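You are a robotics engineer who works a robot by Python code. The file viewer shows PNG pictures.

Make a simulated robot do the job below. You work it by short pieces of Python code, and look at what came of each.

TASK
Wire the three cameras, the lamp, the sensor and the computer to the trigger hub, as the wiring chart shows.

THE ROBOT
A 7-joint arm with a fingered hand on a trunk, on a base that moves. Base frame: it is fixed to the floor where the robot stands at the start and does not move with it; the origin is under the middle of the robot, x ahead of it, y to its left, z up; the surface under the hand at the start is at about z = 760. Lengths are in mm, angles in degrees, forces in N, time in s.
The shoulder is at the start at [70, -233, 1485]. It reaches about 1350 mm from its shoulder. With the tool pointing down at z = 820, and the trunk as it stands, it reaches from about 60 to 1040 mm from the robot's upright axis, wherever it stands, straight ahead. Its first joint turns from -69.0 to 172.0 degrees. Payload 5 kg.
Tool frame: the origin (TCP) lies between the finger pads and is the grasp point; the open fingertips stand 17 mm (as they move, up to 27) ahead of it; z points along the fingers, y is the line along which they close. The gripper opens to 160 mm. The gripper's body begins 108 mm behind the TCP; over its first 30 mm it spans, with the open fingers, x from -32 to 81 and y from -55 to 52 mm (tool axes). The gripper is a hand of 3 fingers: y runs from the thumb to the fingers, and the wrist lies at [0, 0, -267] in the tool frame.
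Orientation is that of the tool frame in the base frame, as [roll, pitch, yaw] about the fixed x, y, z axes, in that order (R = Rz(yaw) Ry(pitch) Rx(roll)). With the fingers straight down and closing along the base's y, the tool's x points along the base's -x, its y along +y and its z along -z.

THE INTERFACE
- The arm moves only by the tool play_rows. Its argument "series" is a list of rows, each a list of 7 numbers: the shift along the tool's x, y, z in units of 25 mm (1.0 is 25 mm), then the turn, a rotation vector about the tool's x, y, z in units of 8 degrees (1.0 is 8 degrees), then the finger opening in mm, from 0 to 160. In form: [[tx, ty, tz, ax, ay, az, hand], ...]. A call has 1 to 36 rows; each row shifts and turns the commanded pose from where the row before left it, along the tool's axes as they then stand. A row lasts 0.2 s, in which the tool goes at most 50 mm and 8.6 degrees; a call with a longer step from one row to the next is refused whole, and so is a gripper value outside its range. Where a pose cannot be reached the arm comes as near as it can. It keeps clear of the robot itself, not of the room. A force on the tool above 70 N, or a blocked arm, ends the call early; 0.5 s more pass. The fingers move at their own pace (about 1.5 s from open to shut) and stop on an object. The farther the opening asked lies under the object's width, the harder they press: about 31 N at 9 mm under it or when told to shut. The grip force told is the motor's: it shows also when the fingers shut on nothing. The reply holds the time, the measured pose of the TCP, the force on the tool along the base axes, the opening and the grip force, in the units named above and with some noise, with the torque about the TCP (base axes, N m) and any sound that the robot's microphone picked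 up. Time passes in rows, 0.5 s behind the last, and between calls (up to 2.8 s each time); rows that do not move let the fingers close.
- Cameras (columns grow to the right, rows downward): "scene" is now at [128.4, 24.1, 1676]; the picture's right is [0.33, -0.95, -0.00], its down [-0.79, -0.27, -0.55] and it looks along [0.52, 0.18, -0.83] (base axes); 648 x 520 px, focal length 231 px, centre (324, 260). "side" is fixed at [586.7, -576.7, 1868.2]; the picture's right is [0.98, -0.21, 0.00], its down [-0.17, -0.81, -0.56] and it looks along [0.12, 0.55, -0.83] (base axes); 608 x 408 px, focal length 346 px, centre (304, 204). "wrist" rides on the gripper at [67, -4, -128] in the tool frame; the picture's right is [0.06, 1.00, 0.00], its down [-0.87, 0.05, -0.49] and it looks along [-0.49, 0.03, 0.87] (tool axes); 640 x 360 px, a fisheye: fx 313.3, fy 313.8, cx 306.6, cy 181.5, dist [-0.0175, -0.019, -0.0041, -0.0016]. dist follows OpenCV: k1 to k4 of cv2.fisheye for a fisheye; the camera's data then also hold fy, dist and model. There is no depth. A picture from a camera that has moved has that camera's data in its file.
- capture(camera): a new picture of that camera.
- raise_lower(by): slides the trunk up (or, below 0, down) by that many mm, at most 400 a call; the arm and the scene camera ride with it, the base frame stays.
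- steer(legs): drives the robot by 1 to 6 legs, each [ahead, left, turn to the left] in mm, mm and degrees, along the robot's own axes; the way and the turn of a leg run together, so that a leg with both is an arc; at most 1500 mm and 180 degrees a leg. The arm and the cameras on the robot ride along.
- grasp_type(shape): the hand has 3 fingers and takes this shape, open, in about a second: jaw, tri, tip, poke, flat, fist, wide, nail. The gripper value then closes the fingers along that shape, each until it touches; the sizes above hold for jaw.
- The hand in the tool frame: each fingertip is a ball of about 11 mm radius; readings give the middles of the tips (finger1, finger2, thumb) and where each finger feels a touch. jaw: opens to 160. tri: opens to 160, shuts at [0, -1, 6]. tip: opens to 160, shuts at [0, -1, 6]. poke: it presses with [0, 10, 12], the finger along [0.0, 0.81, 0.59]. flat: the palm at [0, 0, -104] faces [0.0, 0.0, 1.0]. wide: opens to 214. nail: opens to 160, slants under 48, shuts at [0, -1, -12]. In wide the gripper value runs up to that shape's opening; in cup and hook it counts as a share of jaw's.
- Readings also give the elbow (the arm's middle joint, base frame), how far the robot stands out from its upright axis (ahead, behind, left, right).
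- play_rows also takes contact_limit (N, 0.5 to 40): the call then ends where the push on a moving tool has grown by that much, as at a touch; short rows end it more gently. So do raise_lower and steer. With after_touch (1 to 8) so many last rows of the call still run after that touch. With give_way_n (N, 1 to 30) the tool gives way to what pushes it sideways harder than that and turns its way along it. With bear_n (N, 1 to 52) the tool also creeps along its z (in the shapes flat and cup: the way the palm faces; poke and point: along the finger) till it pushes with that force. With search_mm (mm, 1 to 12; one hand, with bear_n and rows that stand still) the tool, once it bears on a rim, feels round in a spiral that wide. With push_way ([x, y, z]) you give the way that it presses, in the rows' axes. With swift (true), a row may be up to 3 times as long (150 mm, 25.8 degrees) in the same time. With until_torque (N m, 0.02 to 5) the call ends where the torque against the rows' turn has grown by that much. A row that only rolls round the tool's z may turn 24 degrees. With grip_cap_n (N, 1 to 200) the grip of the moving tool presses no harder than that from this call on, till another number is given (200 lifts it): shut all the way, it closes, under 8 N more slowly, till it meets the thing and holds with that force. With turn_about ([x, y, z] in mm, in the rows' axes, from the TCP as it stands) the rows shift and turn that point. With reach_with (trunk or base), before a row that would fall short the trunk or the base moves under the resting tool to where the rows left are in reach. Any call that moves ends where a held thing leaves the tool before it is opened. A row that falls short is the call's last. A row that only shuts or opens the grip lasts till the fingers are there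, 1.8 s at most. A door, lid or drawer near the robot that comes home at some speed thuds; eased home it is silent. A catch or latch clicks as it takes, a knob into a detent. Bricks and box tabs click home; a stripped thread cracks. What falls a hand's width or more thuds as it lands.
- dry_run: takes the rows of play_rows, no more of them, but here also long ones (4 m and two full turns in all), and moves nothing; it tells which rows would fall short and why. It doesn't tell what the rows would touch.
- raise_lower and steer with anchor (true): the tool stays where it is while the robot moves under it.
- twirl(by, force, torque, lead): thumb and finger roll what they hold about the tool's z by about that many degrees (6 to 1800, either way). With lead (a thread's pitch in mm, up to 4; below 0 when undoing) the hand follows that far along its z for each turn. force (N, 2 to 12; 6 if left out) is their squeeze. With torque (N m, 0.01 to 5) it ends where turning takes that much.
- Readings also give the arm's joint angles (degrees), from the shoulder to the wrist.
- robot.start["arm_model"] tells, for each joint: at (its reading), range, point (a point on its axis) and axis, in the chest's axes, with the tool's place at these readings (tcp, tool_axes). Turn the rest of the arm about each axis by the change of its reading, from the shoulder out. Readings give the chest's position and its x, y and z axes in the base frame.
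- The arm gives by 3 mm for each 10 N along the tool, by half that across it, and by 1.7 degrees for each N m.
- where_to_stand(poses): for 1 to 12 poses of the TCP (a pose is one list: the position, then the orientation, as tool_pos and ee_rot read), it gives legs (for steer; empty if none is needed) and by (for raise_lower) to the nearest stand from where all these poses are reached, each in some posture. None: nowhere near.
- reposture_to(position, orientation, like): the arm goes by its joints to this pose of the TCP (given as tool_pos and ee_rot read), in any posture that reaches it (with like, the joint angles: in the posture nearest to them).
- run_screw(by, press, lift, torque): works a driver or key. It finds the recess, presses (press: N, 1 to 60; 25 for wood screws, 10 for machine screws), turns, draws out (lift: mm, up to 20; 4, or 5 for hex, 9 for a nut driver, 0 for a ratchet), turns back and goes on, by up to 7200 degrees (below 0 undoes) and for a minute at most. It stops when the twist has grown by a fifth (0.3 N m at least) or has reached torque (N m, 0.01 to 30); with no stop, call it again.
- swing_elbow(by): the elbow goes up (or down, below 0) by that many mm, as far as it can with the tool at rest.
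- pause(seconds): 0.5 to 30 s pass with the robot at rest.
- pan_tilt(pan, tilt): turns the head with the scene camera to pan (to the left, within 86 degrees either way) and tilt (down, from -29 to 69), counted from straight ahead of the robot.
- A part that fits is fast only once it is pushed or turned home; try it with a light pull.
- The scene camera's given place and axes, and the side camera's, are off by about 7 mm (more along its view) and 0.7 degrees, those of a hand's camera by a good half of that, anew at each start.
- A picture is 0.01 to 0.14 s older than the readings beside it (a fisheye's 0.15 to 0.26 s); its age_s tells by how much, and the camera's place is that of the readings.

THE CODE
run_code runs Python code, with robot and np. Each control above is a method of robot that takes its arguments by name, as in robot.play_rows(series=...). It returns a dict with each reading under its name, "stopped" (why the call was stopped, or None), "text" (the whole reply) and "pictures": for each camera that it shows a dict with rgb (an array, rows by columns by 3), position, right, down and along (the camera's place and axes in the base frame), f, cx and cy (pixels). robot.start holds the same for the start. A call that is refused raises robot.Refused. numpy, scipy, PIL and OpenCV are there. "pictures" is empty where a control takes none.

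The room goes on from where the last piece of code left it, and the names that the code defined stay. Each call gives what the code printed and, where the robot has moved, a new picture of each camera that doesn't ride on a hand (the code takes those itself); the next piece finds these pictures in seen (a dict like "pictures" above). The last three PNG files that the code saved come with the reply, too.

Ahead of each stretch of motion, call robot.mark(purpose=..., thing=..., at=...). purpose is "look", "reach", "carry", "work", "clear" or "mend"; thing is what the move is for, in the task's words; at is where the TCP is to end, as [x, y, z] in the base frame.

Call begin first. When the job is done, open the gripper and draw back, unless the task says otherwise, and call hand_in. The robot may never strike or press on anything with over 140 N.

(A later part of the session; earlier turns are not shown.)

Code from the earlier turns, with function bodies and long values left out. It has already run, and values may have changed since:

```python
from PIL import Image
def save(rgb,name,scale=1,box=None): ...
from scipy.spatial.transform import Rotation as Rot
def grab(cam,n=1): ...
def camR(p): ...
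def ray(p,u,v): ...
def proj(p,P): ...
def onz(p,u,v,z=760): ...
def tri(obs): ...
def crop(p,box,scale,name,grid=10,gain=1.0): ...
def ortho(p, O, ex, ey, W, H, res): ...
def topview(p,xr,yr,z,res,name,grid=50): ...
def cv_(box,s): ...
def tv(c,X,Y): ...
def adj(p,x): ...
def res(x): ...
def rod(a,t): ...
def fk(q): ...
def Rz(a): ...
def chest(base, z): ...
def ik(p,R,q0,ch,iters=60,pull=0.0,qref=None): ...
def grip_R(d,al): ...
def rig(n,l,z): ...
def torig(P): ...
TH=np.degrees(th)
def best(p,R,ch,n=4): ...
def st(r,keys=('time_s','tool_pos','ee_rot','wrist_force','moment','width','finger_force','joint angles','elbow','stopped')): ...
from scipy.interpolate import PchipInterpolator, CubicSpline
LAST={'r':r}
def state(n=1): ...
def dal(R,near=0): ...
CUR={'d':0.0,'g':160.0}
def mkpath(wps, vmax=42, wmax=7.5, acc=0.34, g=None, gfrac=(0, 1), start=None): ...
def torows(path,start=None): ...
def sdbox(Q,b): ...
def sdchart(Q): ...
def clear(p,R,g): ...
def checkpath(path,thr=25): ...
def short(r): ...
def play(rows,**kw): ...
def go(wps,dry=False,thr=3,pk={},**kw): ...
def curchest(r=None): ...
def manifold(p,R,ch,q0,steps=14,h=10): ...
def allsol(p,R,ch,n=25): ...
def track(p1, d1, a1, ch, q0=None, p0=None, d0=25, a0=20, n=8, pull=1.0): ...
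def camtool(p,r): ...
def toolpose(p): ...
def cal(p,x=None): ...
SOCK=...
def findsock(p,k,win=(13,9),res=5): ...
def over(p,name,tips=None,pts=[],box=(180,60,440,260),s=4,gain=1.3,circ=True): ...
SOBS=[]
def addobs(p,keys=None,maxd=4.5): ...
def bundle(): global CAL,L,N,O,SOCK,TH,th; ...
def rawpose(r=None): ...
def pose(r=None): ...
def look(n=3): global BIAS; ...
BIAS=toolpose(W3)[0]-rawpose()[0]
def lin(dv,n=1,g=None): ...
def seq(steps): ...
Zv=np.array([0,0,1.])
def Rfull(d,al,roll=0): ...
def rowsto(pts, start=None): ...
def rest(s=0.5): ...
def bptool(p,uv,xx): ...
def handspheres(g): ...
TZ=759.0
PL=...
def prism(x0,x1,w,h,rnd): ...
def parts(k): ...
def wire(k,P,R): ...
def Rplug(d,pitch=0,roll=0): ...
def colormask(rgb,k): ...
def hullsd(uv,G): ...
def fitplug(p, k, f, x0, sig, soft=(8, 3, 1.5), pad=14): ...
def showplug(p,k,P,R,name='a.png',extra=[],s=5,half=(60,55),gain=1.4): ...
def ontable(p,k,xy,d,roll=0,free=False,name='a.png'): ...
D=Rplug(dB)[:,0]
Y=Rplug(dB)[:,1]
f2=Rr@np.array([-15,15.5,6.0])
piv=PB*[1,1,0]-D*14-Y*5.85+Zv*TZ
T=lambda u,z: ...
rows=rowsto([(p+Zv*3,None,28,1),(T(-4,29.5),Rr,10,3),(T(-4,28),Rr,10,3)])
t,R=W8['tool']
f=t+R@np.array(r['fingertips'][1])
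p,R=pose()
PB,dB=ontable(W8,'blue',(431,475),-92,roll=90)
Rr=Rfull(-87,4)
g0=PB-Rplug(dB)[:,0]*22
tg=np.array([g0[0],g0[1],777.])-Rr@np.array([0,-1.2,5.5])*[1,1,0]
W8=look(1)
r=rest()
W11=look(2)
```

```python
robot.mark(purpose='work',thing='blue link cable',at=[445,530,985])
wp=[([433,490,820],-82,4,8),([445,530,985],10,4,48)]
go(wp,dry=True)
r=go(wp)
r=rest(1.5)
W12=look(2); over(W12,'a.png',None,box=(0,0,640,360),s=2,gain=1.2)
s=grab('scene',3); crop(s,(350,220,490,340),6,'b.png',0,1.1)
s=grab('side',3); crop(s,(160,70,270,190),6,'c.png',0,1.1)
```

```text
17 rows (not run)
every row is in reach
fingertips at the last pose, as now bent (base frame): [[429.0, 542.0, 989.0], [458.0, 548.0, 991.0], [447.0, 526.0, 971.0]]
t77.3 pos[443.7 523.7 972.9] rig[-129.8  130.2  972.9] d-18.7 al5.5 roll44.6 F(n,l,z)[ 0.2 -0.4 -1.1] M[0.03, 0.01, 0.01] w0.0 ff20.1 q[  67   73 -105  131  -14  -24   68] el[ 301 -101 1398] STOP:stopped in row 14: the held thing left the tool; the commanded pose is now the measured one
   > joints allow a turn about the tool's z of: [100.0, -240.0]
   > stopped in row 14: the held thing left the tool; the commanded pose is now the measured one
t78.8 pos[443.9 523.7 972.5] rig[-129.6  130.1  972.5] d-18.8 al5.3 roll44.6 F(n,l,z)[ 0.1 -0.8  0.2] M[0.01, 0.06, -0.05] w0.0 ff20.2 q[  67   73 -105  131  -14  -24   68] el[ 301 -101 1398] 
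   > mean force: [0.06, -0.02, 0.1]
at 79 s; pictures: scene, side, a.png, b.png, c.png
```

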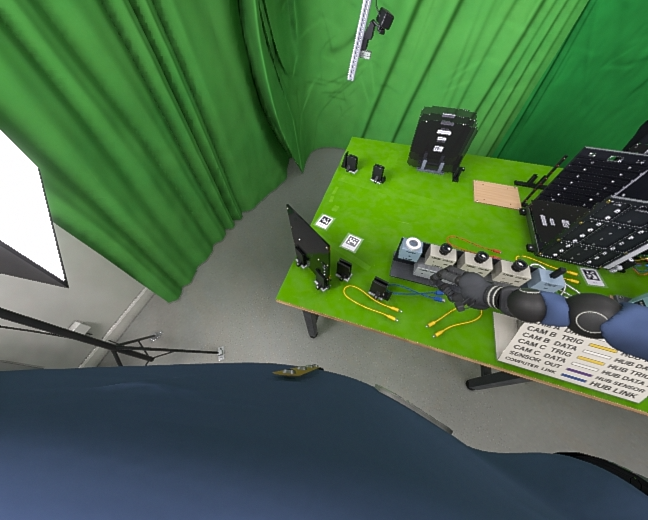

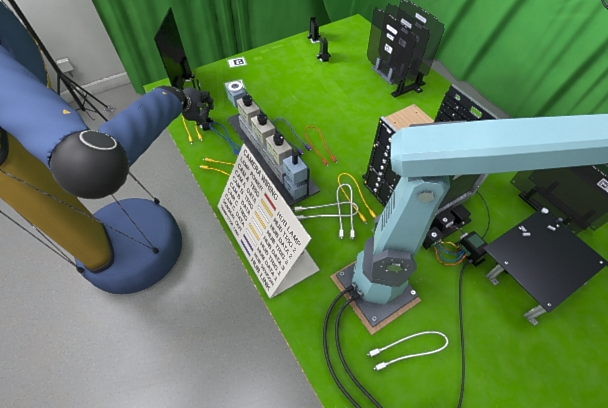

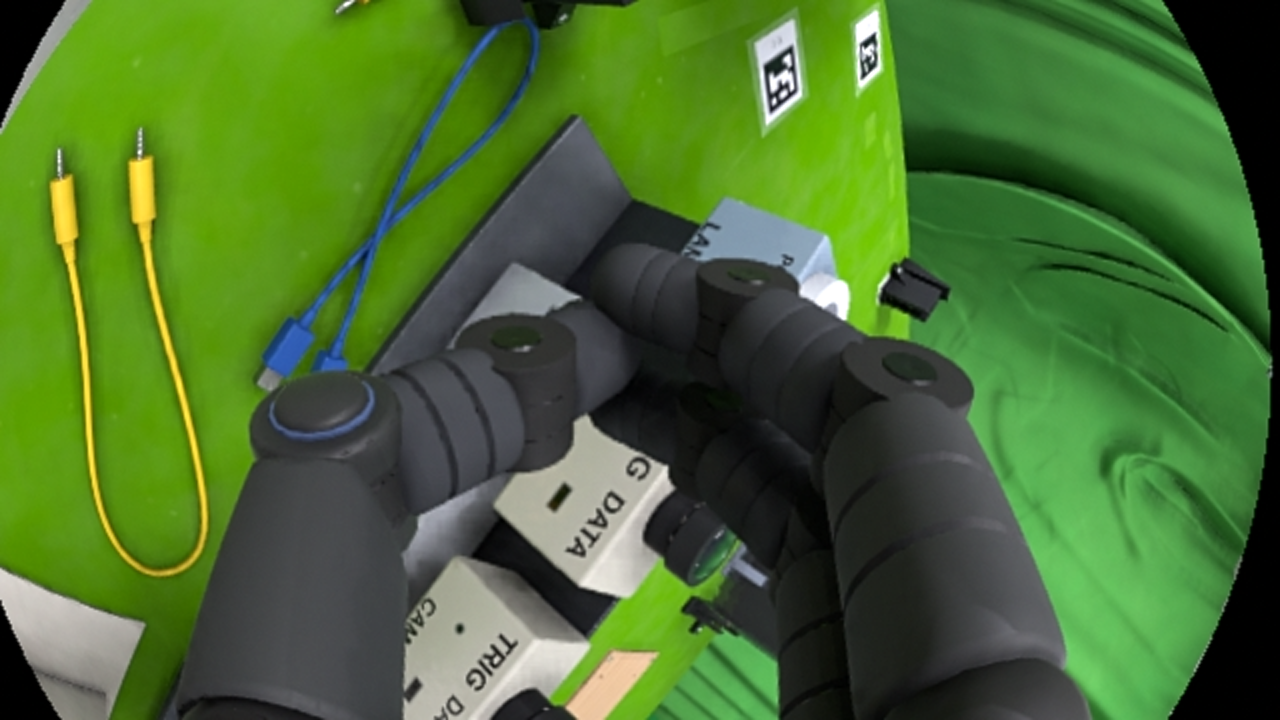

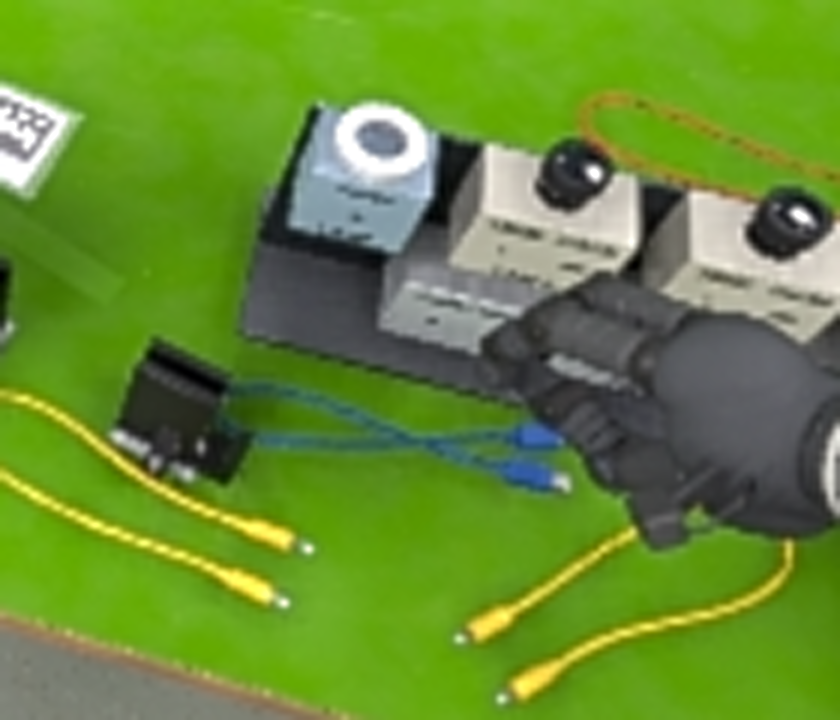

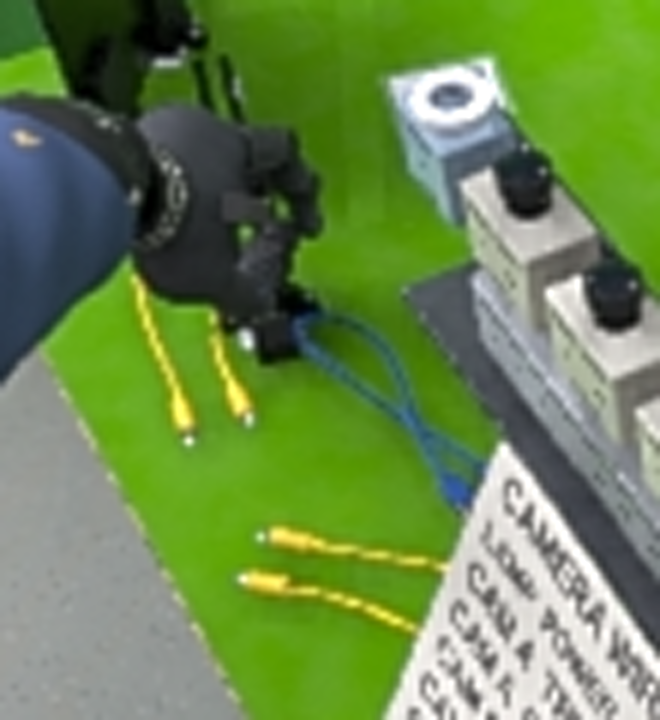

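```python
p,R=pose(); print({k:round(v) for k,v in clear(p,R,160).items() if v<60})
robot.mark(purpose='mend',thing='blue link cable plug',at=[480,470,820])
r=robot.grasp_type(shape='nail'); LAST['r']=r; CUR['g']=160.; short(r)
r=rest(0.5)
W12=look(3); topview(cal(W12),(400,580),(400,720),765,4,'a.png',20)
u=proj(cal(W12),[495,470,765]); crop(W12,(int(u[0])-45,int(u[1])-40,int(u[0])+45,int(u[1])+40),8,'b.png',10,1.3); print(W12['position'])
```

```text
{}
t79.7 pos[443.5 525.4 972.3] rig[-129.4  131.8  972.3] d-18.8 al5.3 roll44.6 F(n,l,z)[-1.3  0.3  0.3] M[-0.01, -0.01, -0.01] w148.2 ff0.0 q[  67   73 -105  131  -14  -24   68] el[ 301 -101 1398] 
t80.3 pos[443.5 525.4 972.3] rig[-129.4  131.8  972.3] d-18.8 al5.3 roll44.6 F(n,l,z)[0.5 1.1 2.1] M[0.01, 0.01, 0.02] w159.4 ff0.0 q[  67   73 -105  131  -14  -24   68] el[ 301 -101 1398] 
   > mean force: [0.56, -0.31, 0.12]
[ 343.1  465.7 1057.4]
at 80 s; pictures: scene, side, a.png, b.png
```

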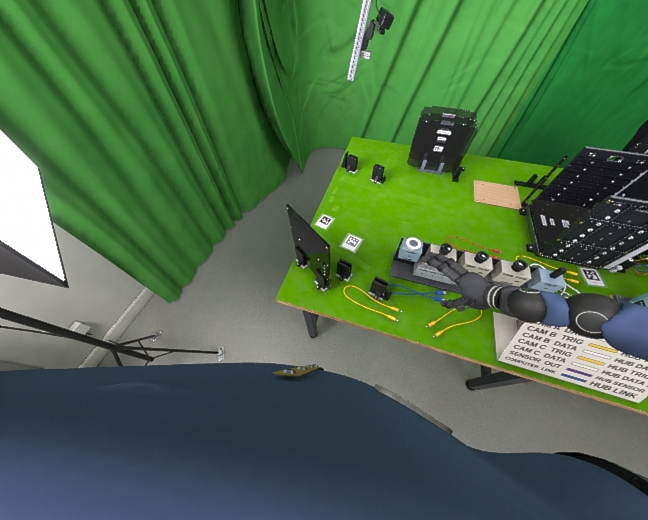

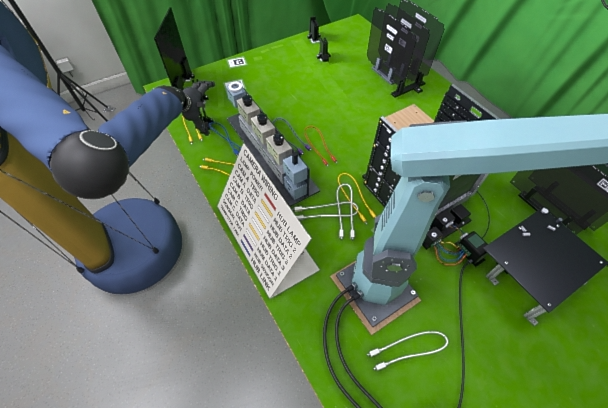

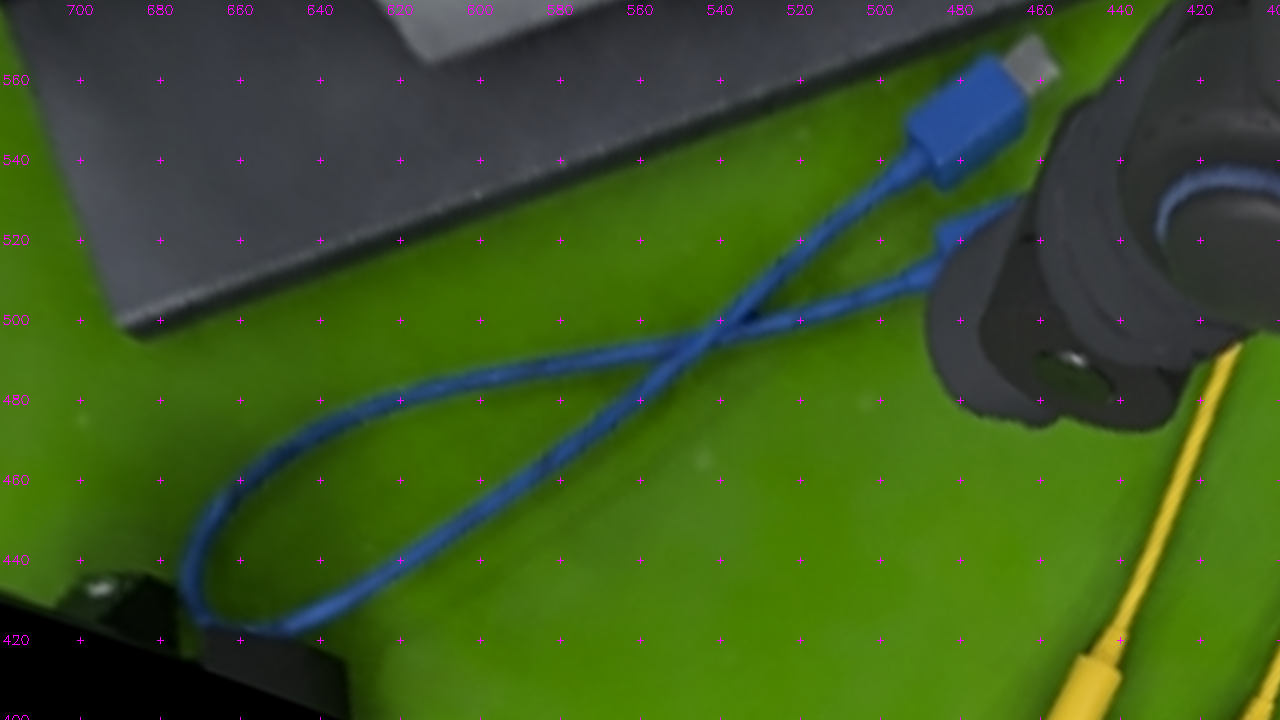

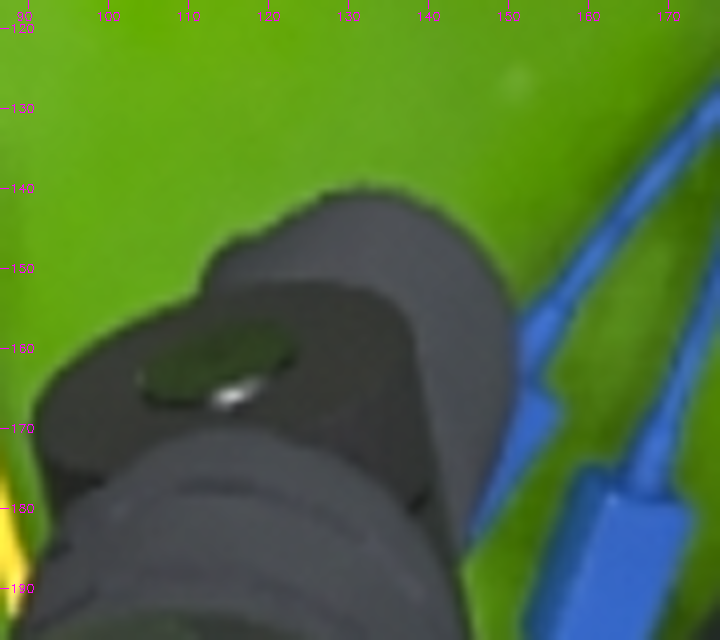

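```python
SHAPE={'s':'nail'}
def handspheres(g):
    h=g/2+10.5; S=[]; k=0.5*g/2
    if SHAPE['s']=='jaw' or g>48:
        for x in(-15,15): S+=[(x,h-1,6,10.5),(x,h+16,-12,12),(x,(h+16+48+k)/2,-31,12),(x,48+k,-50,13.5),(x*1.1,44+k/2,-75,14),(x*1.1,40,-100,16)]
        S+=[(0,-h-1,5,12),(0,-h-14,-18,13),(0,-(h+14+54+k)/2,-35,14),(0,-54-k,-53,16),(0,-48-k/2,-78,16),(0,-40,-100,17)]
    else:
        for x in(-15,15): S+=[(x,h,-12,10.5),(x,h+19,-28,12),(x,(h+19+56+k)/2,-46,12),(x,56+k,-64,13.5),(x*1.1,48+k/2,-84,14),(x*1.1,40,-104,16)]
        S+=[(0,-h-1,-12.7,12),(0,-h-23,-23,13),(0,-(h+23+59+k)/2,-42,14),(0,-59-k,-61,16),(0,-50-k/2,-83,16),(0,-40,-104,17)]
    S+=[(0,y,z,34) for y in(-23,0,23) for z in(-135,-150)]
    S+=[(0,0,-175,35),(0,0,-195,33),(0,0,-215,36),(0,0,-240,37),(0,0,-267,38),(0,0,-300,40)]
    S+=[(64,y,-124,19) for y in(-12,-4,4)]+[(45,-4,-130,18)]
    return np.array(S,float)
r=go([([495,480,815],-72,3)],g=26,gfrac=(0,0.7))
r=play(lin([0,0,0],1))
W13=look(3); topview(cal(W13),(470,580),(420,560),770.7,6,'a.png',10)
PA,dA=ontable(W13,'blue',(517,466),-72,roll=0,name='b.png')
```

```text
near: {'rig': (20, 9)}
Traceback (most recent call last):
  File "code46", line 15, in <module>
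    r=go([([495,480,815],-72,3)],g=26,gfrac=(0,0.7))
  File "code9", line 90, in go
    r=play(rows[i:i+k],**pk)
  File "code9", line 78, in play
    r=robot.play_rows(series=rows,**kw); LAST['r']=r; CUR['g']=rows[-1][6]
Refused: row 3 steps farther than a row can; nothing moved
at 80 s; pictures: scene, side
```

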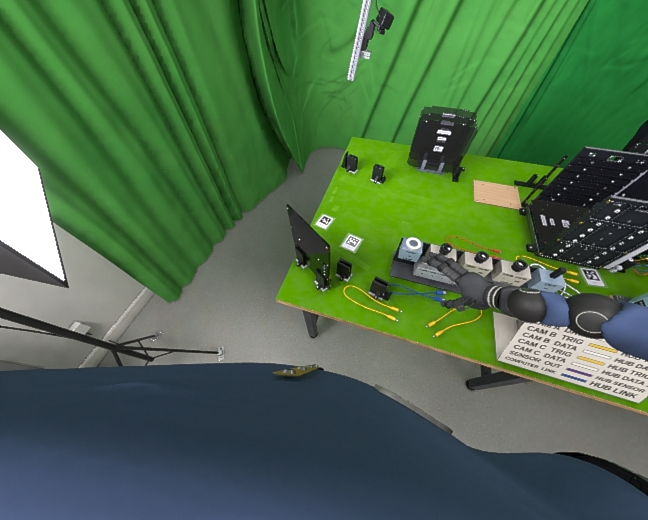

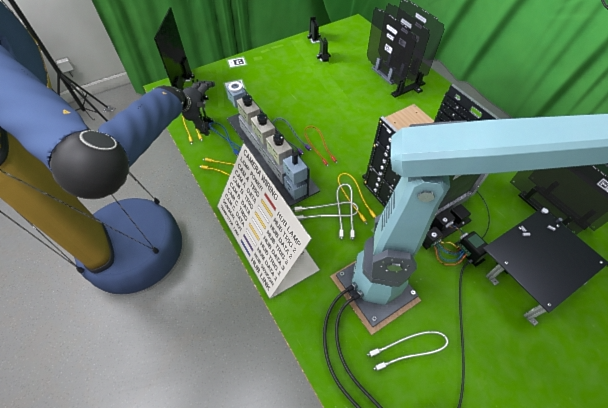

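```python
G00=grip_R(0,0)
def dar(R,near=0):
    d,ro,a=Rot.from_matrix(R@G00.T).as_euler('ZXY',degrees=True); return (d-near+180)%360-180+near,-a,ro
def dal(R,near=0): return dar(R,near)[:2]
def mkpath(wps,vmax=42,wmax=7.5,acc=0.34,g=None,gfrac=(0,1),start=None):
    p0,R0=start or pose()
    K=np.array([np.r_[p0,dar(R0,CUR['d'])]]+[np.r_[w[0],w[1],w[2],w[3] if len(w)>3 else 0] for w in wps])
    def seg(X):
        Rs=Rot.from_euler('ZXY',np.c_[X[:,3],X[:,5],-X[:,4]],degrees=True)
        return np.linalg.norm(np.diff(X[:,:3],axis=0),axis=1)/vmax,np.degrees((Rs[:-1].inv()*Rs[1:]).magnitude())/wmax
    D=np.diff(K,axis=0); s=np.r_[0,np.cumsum(np.maximum(np.maximum(np.linalg.norm(D[:,:3],axis=1)/vmax,np.linalg.norm(D[:,3:],axis=1)/wmax),1e-3))]
    f=PchipInterpolator(s,K); u=np.linspace(0,s[-1],600); X=f(u)
    c=np.r_[0,np.cumsum(np.maximum(*seg(X))+1e-9)]; T=max(c[-1],1e-3); n=1
    while True:
        v=np.minimum(1,np.minimum(np.arange(1,n+1),np.arange(n,0,-1))*acc)
        if v.sum()>=T: break
        n+=1
    cs=np.cumsum(v)/v.sum(); X=f(np.interp(cs*c[-1],c,u)); g1=CUR['g'] if g is None else g
    return [(x[:3],Rfull(x[3],x[4],x[5]),CUR['g']+(g1-CUR['g'])*np.clip((k-gfrac[0])/max(gfrac[1]-gfrac[0],1e-6),0,1),x[3]) for k,x in zip(cs,X)]
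CUR['d']=dar(pose()[1])[0]; print(dar(pose()[1]))
r=go([([495,480,815],-72,3)],g=26,gfrac=(0,0.7))
r=play(lin([0,0,0],1))
W13=look(3); topview(cal(W13),(470,580),(420,560),770.7,6,'a.png',10)
PA,dA=ontable(W13,'blue',(517,466),-72,roll=0,name='b.png')
```

```text
(np.float64(-18.83104820824559), np.float64(3.7957909991396797), np.float64(44.63709129556762))
near: {'rig': (20, 11)}
t83.2 pos[494.6 480.4 814.8] rig[-96.7  72.1 814.8] d-71.8 al3.1 roll-0.2 F(n,l,z)[ 0.5  0.3 -0.1] M[0.0, -0.06, -0.01] w28.0 ff0.1 q[  72   46 -105  106  -69  -21  150] el[ 452  111 1352] 
   > joints allow a turn about the tool's z of: [20.0, -330.0]
t83.4 pos[494.5 480.4 814.8] rig[-96.8  72.1 814.8] d-71.8 al3.1 roll-0.1 F(n,l,z)[-0.7 -0.1 -0.1] M[-0.04, 0.0, 0.0] w27.6 ff0.0 q[  72   46 -105  106  -69  -21  150] el[ 452  111 1352] 
   > mean force: [-0.3, -0.08, -0.56]
   > joints allow a turn about the tool's z of: [20.0, -330.0]
blue mid [519.1 469.4 -69.9] front [523.8 456.5 764.8] rms 0.083
at 83 s; pictures: scene, side, a.png, b.png
```

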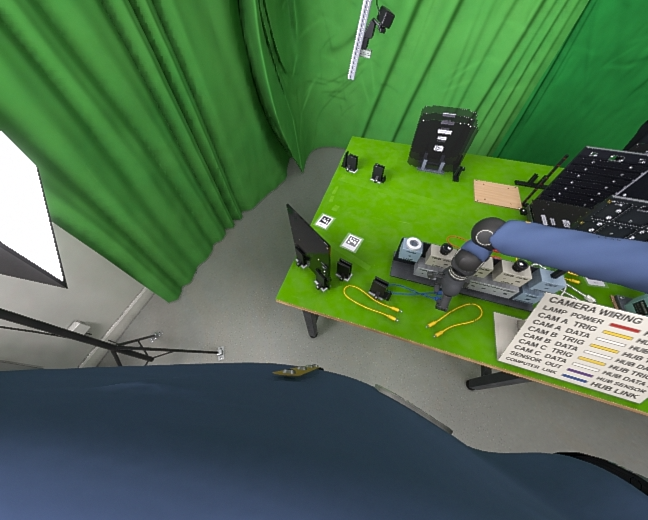

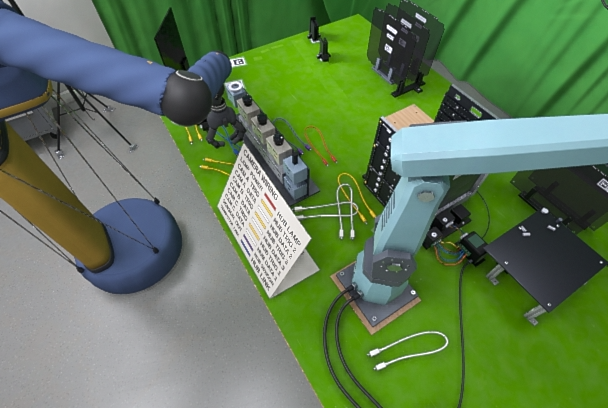

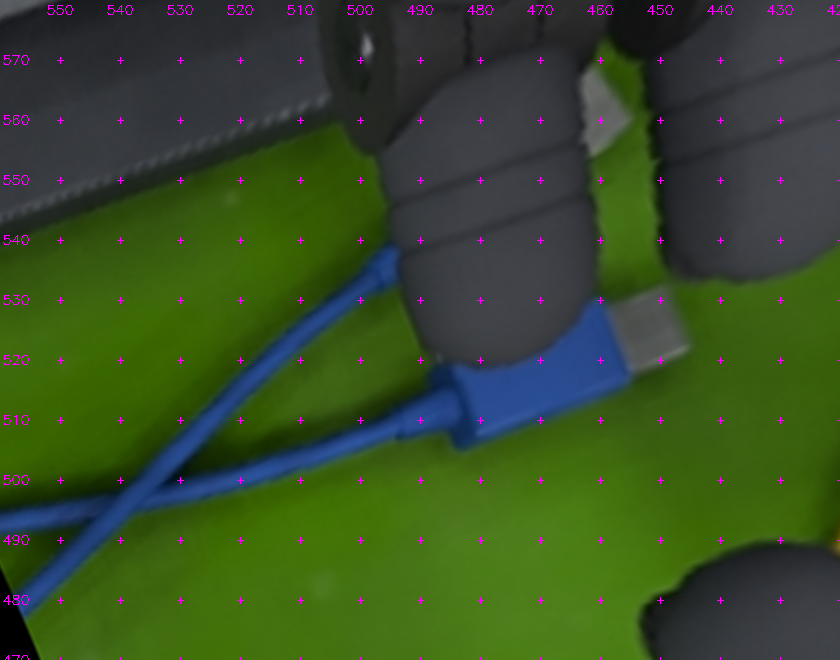

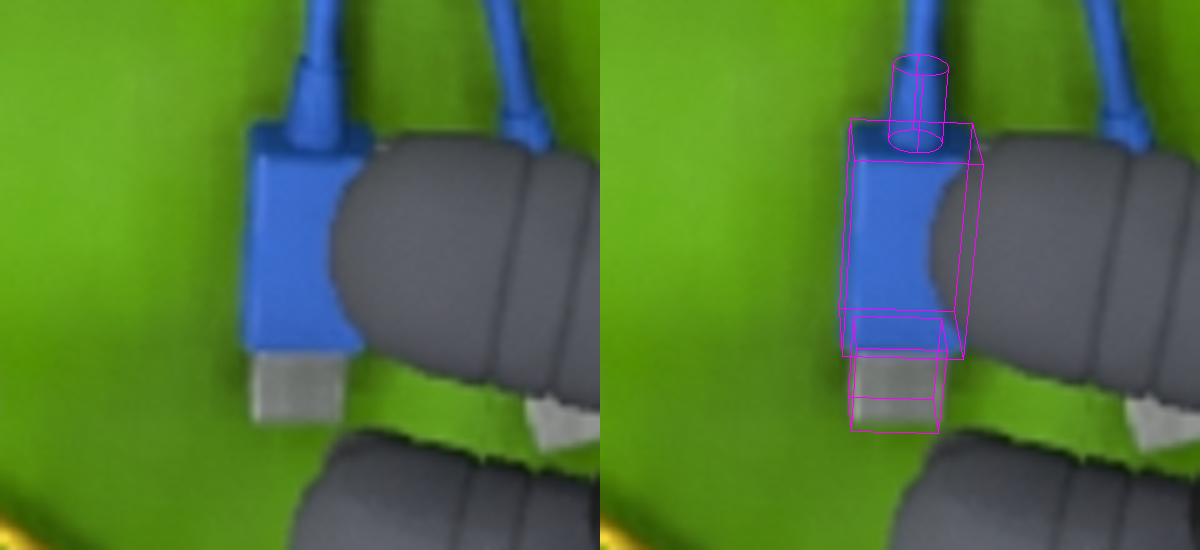

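```python
PL['blue']['tl']=12.0
robot.mark(purpose='reach',thing='blue link cable plug',at=[496,470,760])
D=Rplug(dA)[:,0]; Y=Rplug(dA)[:,1]; g0=PA*[1,1,0]-D*22.5+Zv*TZ
R1=Rfull(dA,2,6); R2=Rfull(dA-3,2,0); f2=np.array([0,20.8,-11.8])
T=lambda lat,z,R:g0+Y*lat+Zv*z-R@f2
print(clear(T(17,19.5,R1),R1,22)['rig'])
r=go([(T(17,32,R1),dA,2,6)],g=22,thr=0)
W8=look(1)
r=play(rowsto([(T(17,19.5,R1),R1,22,3),(T(11,18,R1),R1,22,2),(T(-5,14.5,R2),R2,22,4),(T(-1,14,R2),R2,26,2)]),contact_limit=8)
W13=look(3); print(BIAS.round(1)); PA,dA=ontable(W13,'blue',(PA-D*13.7-Y*22)[:2],dA-8,roll=0,name='b.png')
over(W13,'a.png',None,box=(160,0,520,260),s=2)
```

```text
11.867345901402903
near: {'rig': (12, 2)}
t84.4 pos[513.5 474.3 778.6] rig[-81.   60.  778.6] d-70.2 al2.2 roll5.8 F(n,l,z)[-0.4  0.9 -0.1] M[0.01, 0.02, 0.0] w21.4 ff0.1 q[  70   47 -107  104  -60  -27  143] el[ 440   99 1333] 
   > joints allow a turn about the tool's z of: [30.0, -320.0]
t86.9 pos[496.1 472.  762.5] rig[-98.1  63.7 762.5] d-72.8 al2.0 roll0.4 F(n,l,z)[-1.6  0.   3.2] M[0.0, -0.17, 0.04] w25.2 ff0.1 q[  68   46 -106  102  -63  -23  146] el[ 440  106 1323] 
   > touch: [-, [-15.1, 48.2, -9.0], -]
   > joints allow a turn about the tool's z of: [30.0, -330.0]
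[-0.9 -1.6 -0.8]
blue mid [499.5 463.2 -81.3] front [501.6 449.6 764.8] rms 0.124
at 87 s; pictures: scene, side, b.png, a.png
```

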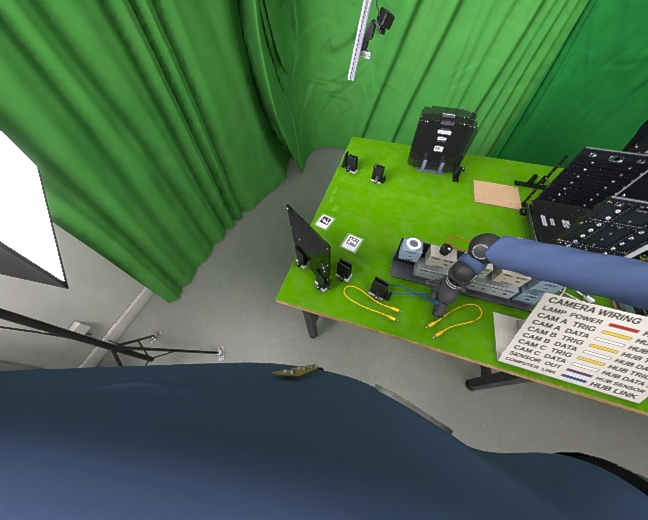

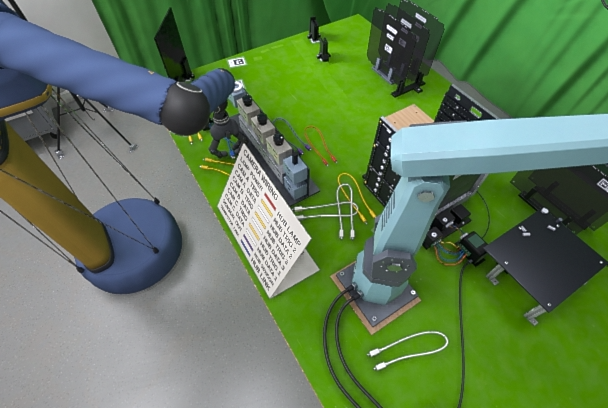

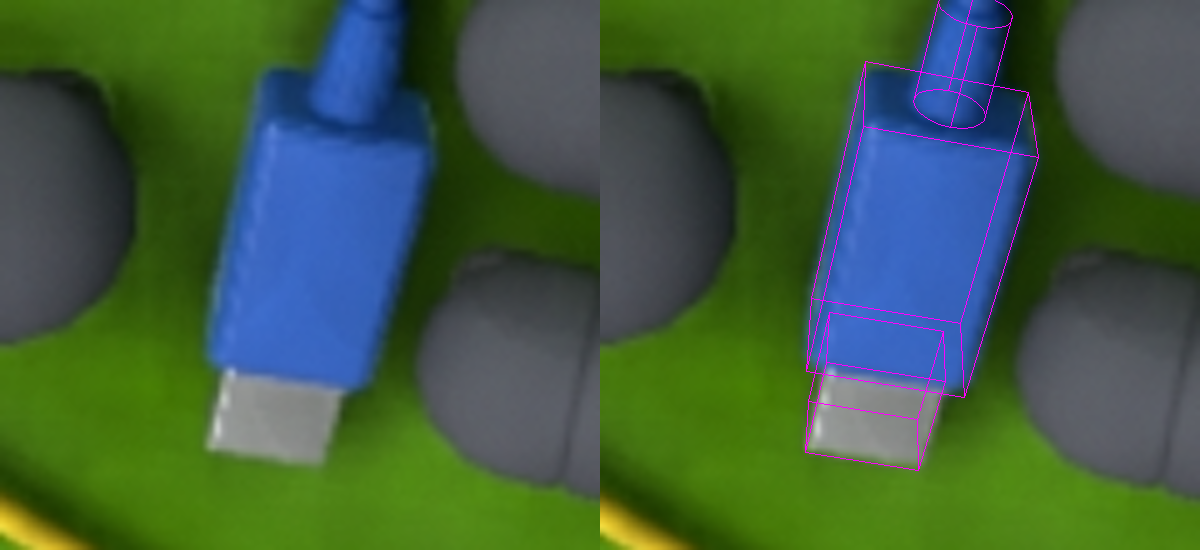

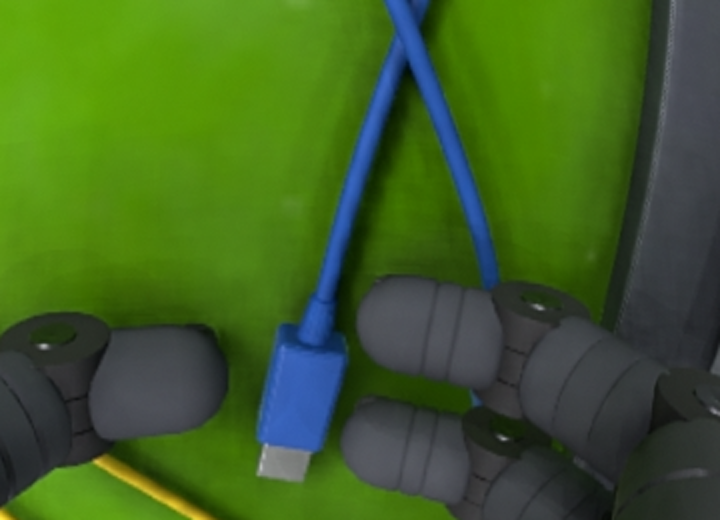

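```python
D=Rplug(dA)[:,0]; Y=Rplug(dA)[:,1]; R2=Rfull(-79,2,0)
g0=PA*[1,1,0]-D*22.0+Zv*TZ; tg=g0-Y*9+R2[:,1]*1.0+Zv*2
r=play(rowsto([(tg,R2,24,3)]))
r=play(lin([0,0,0],5),bear_n=3)
W8=look(1); print(BIAS.round(1),W8['tool'][0].round(1)); a=over(W8,None,None,box=(220,100,400,260),s=3,gain=1.5)
r=play(lin([0,0,0],1,0),bear_n=3,grip_cap_n=5); print(r['fingertips'])
W11=look(2); b=over(W11,None,None,box=(220,100,400,260),s=3,gain=1.5); Image.fromarray(np.hstack([a,b])).save('a.png')
```

```text
t88.2 pos[491.7 471.7 761. ] rig[-102.3   65.   761. ] d-78.8 al2.1 roll0.3 F(n,l,z)[0.6 0.6 5. ] M[0.03, -0.22, 0.06] w24.2 ff0.0 q[  68   46 -106  102  -64  -23  152] el[ 442  110 1320] 
   > touch: [[13.8, 47.1, -9.1], [-13.1, 50.3, -9.0], -]
   > joints allow a turn about the tool's z of: [20.0, -330.0]
t89.8 pos[489.5 470.7 760.2] rig[-104.8   64.8  760.2] d-78.8 al2.1 roll0.1 F(n,l,z)[-0.5  0.3  2.1] M[0.03, -0.11, -0.01] w24.3 ff0.1 q[  68   46 -106  102  -64  -22  152] el[ 442  110 1318] 
   > mean force: [-0.33, -0.01, 3.03]
   > touch: [[14.2, 50.1, -7.9], [-10.4, 53.7, -11.3], -]
   > joints allow a turn about the tool's z of: [20.0, -330.0]
[ 0.1 -0.4  0.4] [490.5 471.9 761.4]
t91.6 pos[491.  472.4 759.1] rig[-102.8   65.9  759.1] d-78.9 al2.2 roll-0.1 F(n,l,z)[-0.4  0.4  3.7] M[0.01, 0.01, 0.0] w10.6 ff5.4 q[  68   46 -106  102  -64  -22  152] el[ 440  110 1319] 
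   > touch: [[14.9, 4.6, -9.2], [-14.3, 7.2, -11.9], [-0.4, -8.1, -14.2]]
   > joints allow a turn about the tool's z of: [20.0, -330.0]
[[15.0, 12.9, -11.9], [-15.1, 16.0, -11.7], [-0.2, -16.3, -14.4]]
at 92 s; pictures: scene, side, a.png
```

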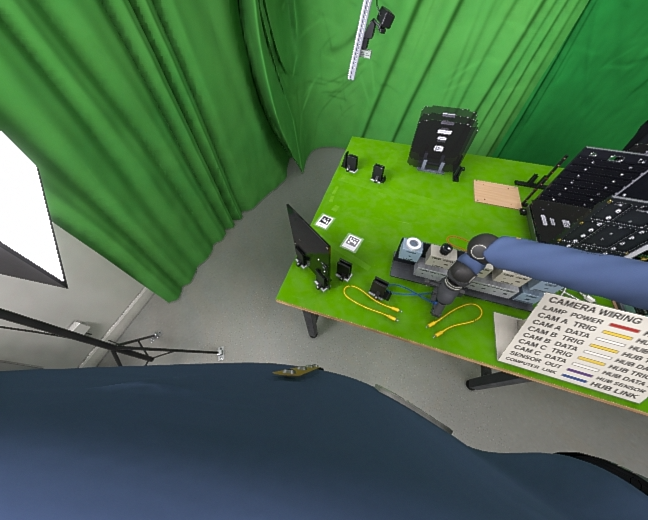

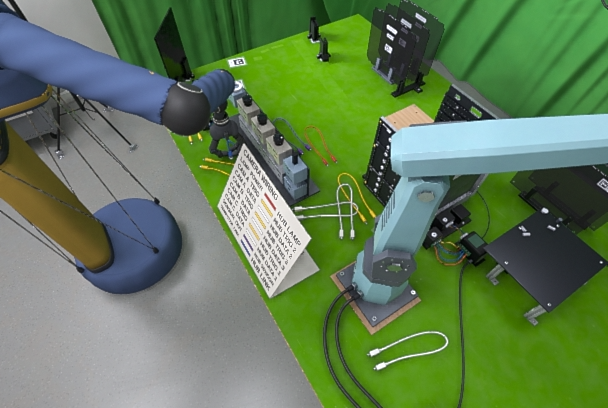

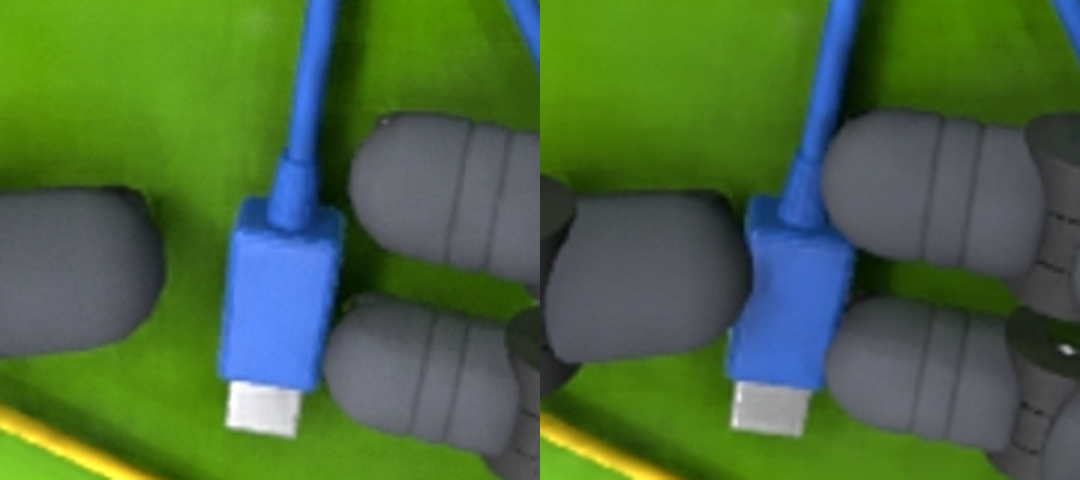

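```python
HOLD={}
def inhand(p,k,x0=None,sig=(2,2,1.5,6,4,4),name='a.png',extra=[],quiet=False,**kw):
    t,R=cal(p)['tool']
    def f(x): return t+R@x[:3],R@G00.T@Rplug(x[3],x[4],x[5])
    x,e=fitplug(p,k,f,HOLD['x'] if x0 is None else x0,sig,soft=(4,1.5))
    if not quiet: print('in hand',x.round(1),'rms',round(e,3))
    if name: showplug(p,k,*f(x),name,extra,**kw)
    return x
robot.mark(purpose='carry',thing='blue link cable plug',at=list(rig(-45,-258,805)))
r=play(lin([0,0,0],1,0),grip_cap_n=15)
r=play(seq([(Zv*16,2,0),(Zv*30,2,0)])); print(r['fingertips'])
W11=look(2); x1=inhand(W11,'blue',[-22,0,-7,-3,2,0])
r=rest(3); print(r['fingertips'])
W12=look(2); x2=inhand(W12,'blue',[-22,0,-7,-3,2,0],name='b.png')
```

```text
t92.2 pos[490.1 471.7 758.6] rig[-103.8   65.5  758.6] d-78.9 al2.2 roll-0.1 F(n,l,z)[ 1.7 -0.3  2.5] M[0.01, -0.01, 0.02] w9.4 ff14.8 q[  68   46 -106  102  -64  -22  152] el[ 440  110 1319] 
   > mean force: [0.25, 0.13, 3.39]
   > touch: [[15.2, 5.3, -8.6], [-13.9, 6.0, -11.2], [-0.9, -8.6, -13.0]]
   > joints allow a turn about the tool's z of: [20.0, -330.0]
t93.8 pos[490.9 470.  804.4] rig[-103.7   63.6  804.4] d-78.9 al2.1 roll-0.1 F(n,l,z)[-0.3  0.4  0. ] M[-0.02, -0.01, -0.01] w8.5 ff15.2 q[  71   47 -104  106  -68  -21  155] el[ 440   98 1340] 
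   > touch: [[14.8, 3.5, -8.9], [-13.9, 7.3, -11.3], [-1.9, -7.7, -12.0]]
   > joints allow a turn about the tool's z of: [20.0, -330.0]
[[15.3, 11.8, -11.7], [-14.8, 14.7, -12.2], [-0.2, -16.3, -14.4]]
in hand [-20.7  -1.4  -5.5  -3.7   9.3   3.1] rms 0.063
t96.9 pos[491.3 469.2 805. ] rig[-103.6   62.7  805. ] d-78.9 al2.2 roll-0.1 F(n,l,z)[0.6 0.3 0.2] M[0.02, 0.02, 0.03] w8.4 ff14.9 q[  71   47 -104  106  -68  -21  155] el[ 440   98 1340] 
   > mean force: [0.03, 0.07, -0.09]
   > touch: [[14.8, 4.8, -8.0], [-14.2, 7.4, -12.3], [-1.7, -7.9, -11.7]]
[[15.3, 11.8, -11.7], [-14.8, 14.7, -12.2], [-0.2, -16.3, -14.4]]
in hand [-21.4  -1.7  -4.5  -4.2   7.8  -0. ] rms 0.065
at 97 s; pictures: scene, side, a.png, b.png
```

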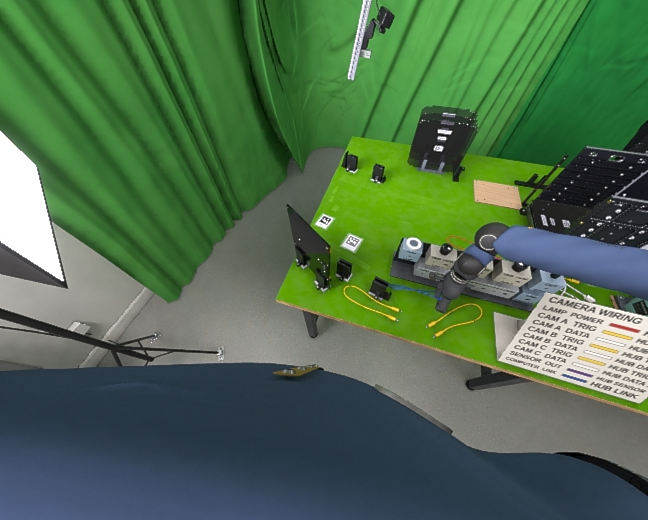

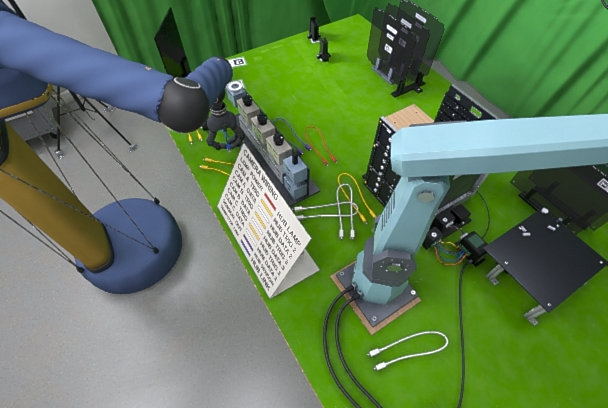

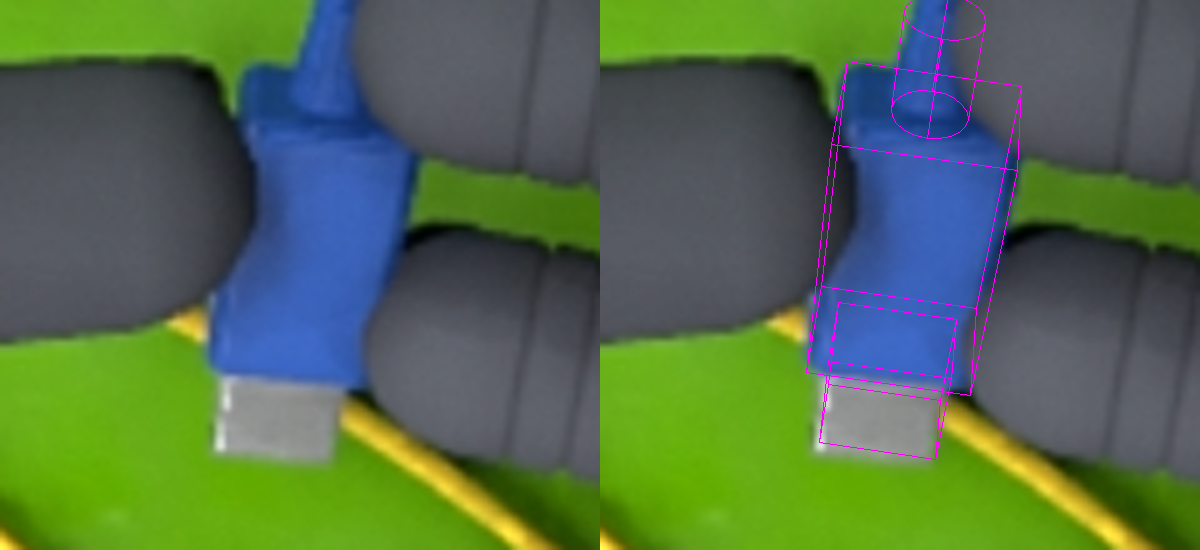

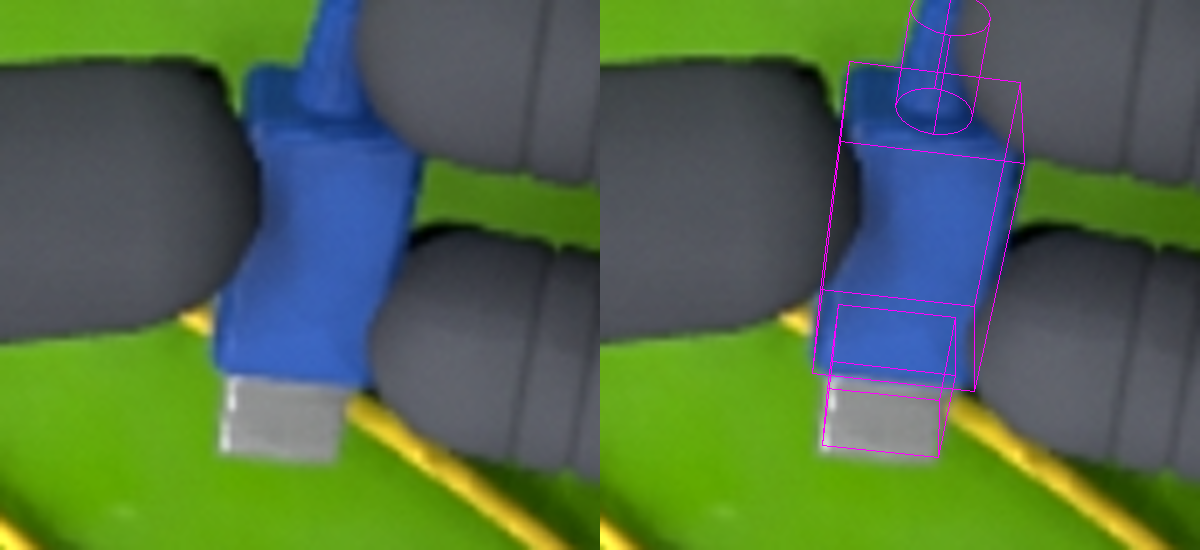

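```python
t,R=W8['tool']; P0,d0=ontable(W8,'blue',(491,463),-83,name=None)
xt=np.r_[R.T@(P0-t),Rot.from_matrix(G00@R.T@Rplug(d0)).as_euler('ZYX',degrees=True)]; print('as on table',xt.round(1))
def handpose(p,x):
    t,R=cal(p)['tool']; return t+R@x[:3],R@G00.T@Rplug(*x[3:6])
box=(275,150,335,255)
a=over(W8,None,None,[],box,7,1.5); b=over(W12,None,None,[],box,7,1.5); c=over(W12,None,None,wire('blue',*handpose(W12,xt)),box,7,1.5)
Image.fromarray(np.hstack([a,b,c])).save('a.png')
```

```text
blue mid [496.2 463.5 -83.7] front [497.7 449.8 764.8] rms 0.158
as on table [-23.2   2.8  -2.5  -4.8   2.2  -0.2]
at 97 s; pictures: a.png
```

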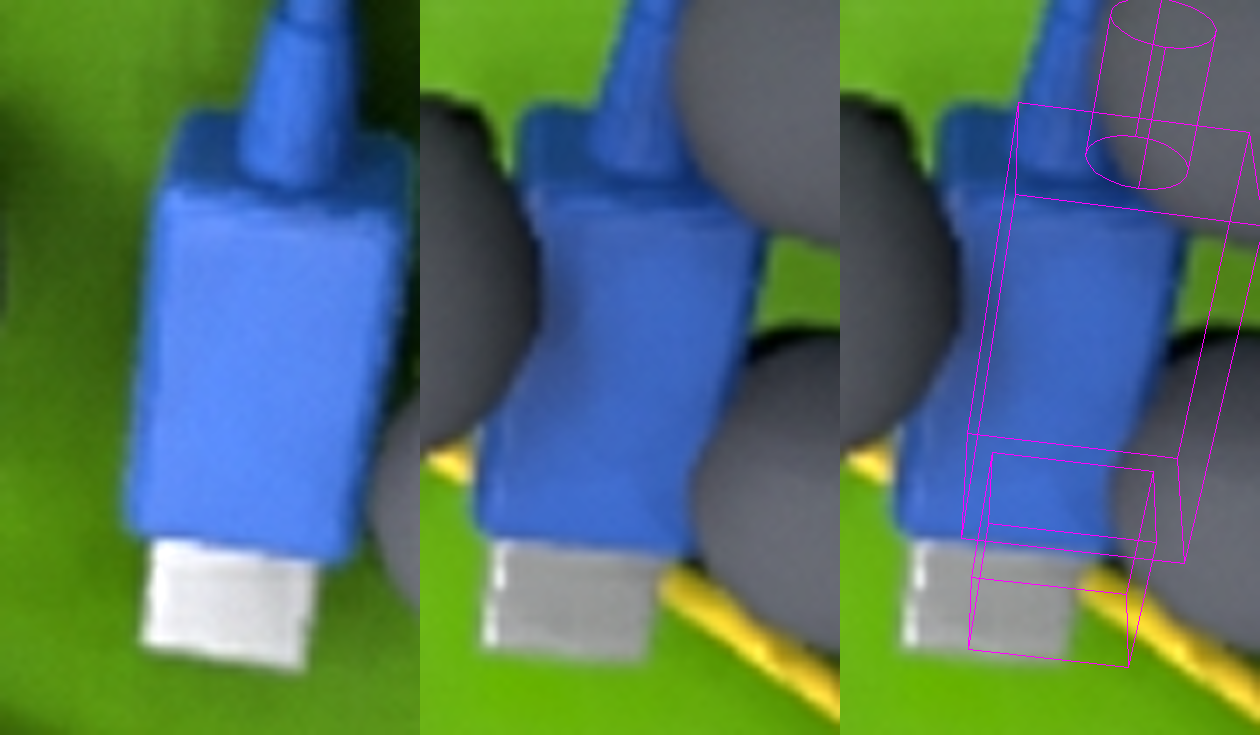

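```python
HOLD.update(k='blue',x=np.array([-21.0,-1.7,-5.3,-4.2,3,0]))
def aim(key,gap,dpitch=0,droll=0,dl=0,dz=0,flip=False):
    # tool pose that puts the held plug's tip 'gap' mm in front of the socket's mouth
    x=HOLD['x']; Rh=G00.T@Rplug(*x[3:6]); Rp=Rplug(TH,-dpitch,droll); R=Rp@Rh.T
    tip=x[:3]+Rh[:,0]*PL[HOLD['k']]['tl']; l,z=SOCK[key]
    return rig(-gap,l+dl,z+dz)-R@tip,R
def wpt(p,R): return (p,*dar(R,CUR['d'] if abs(dar(R)[0])>120 else 0))
pa,Ra=aim('COMP',9,2); print(torig(pa),dar(Ra))
wp=[(rig(-98,25,830),-35,4),(rig(-62,-50,825),18,5),(rig(-45,-120,812),24,5)]
go(wp+[wpt(pa,Ra)],dry=True)
r=go(wp)
W14=look(3); over(W14,'a.png',None,box=(0,0,640,360),s=2,gain=1.5)
addobs(W14); print([k for p,k,_ in SOBS if p is W14])
```

```text
[ -41.51870293 -256.81079688  802.18461845] (np.float64(24.121532478897905), np.float64(4.986640181492445), np.float64(-0.3657288622033435))
near: {'rig': (15, 17), 'chart': (10, 19)}
20 rows (not run)
every row is in reach
fingertips at the last pose, as now bent (base frame): [[639.0, 197.0, 811.0], [665.0, 212.0, 813.0], [664.0, 176.0, 814.0]]
near: {'rig': (21, 16), 'chart': (22, 16)}
t100.9 pos[608.7 317.5 811.5] rig[ -45.  -119.9  811.5] d24.0 al5.3 roll0.3 F(n,l,z)[-0.8  0.4 -1.2] M[-0.03, 0.01, -0.02] w8.4 ff14.9 q[  80   59 -116   98  -52  -13   32] el[ 398   -1 1414] 
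   > touch: [[15.0, 3.7, -9.0], [-13.6, 7.6, -12.4], [-2.7, -9.0, -11.7]]
   > joints allow a turn about the tool's z of: [140.0, -210.0]
['hLAMP', 'hT1', 'hT2', 'hSEN']
at 101 s; pictures: scene, side, a.png
```

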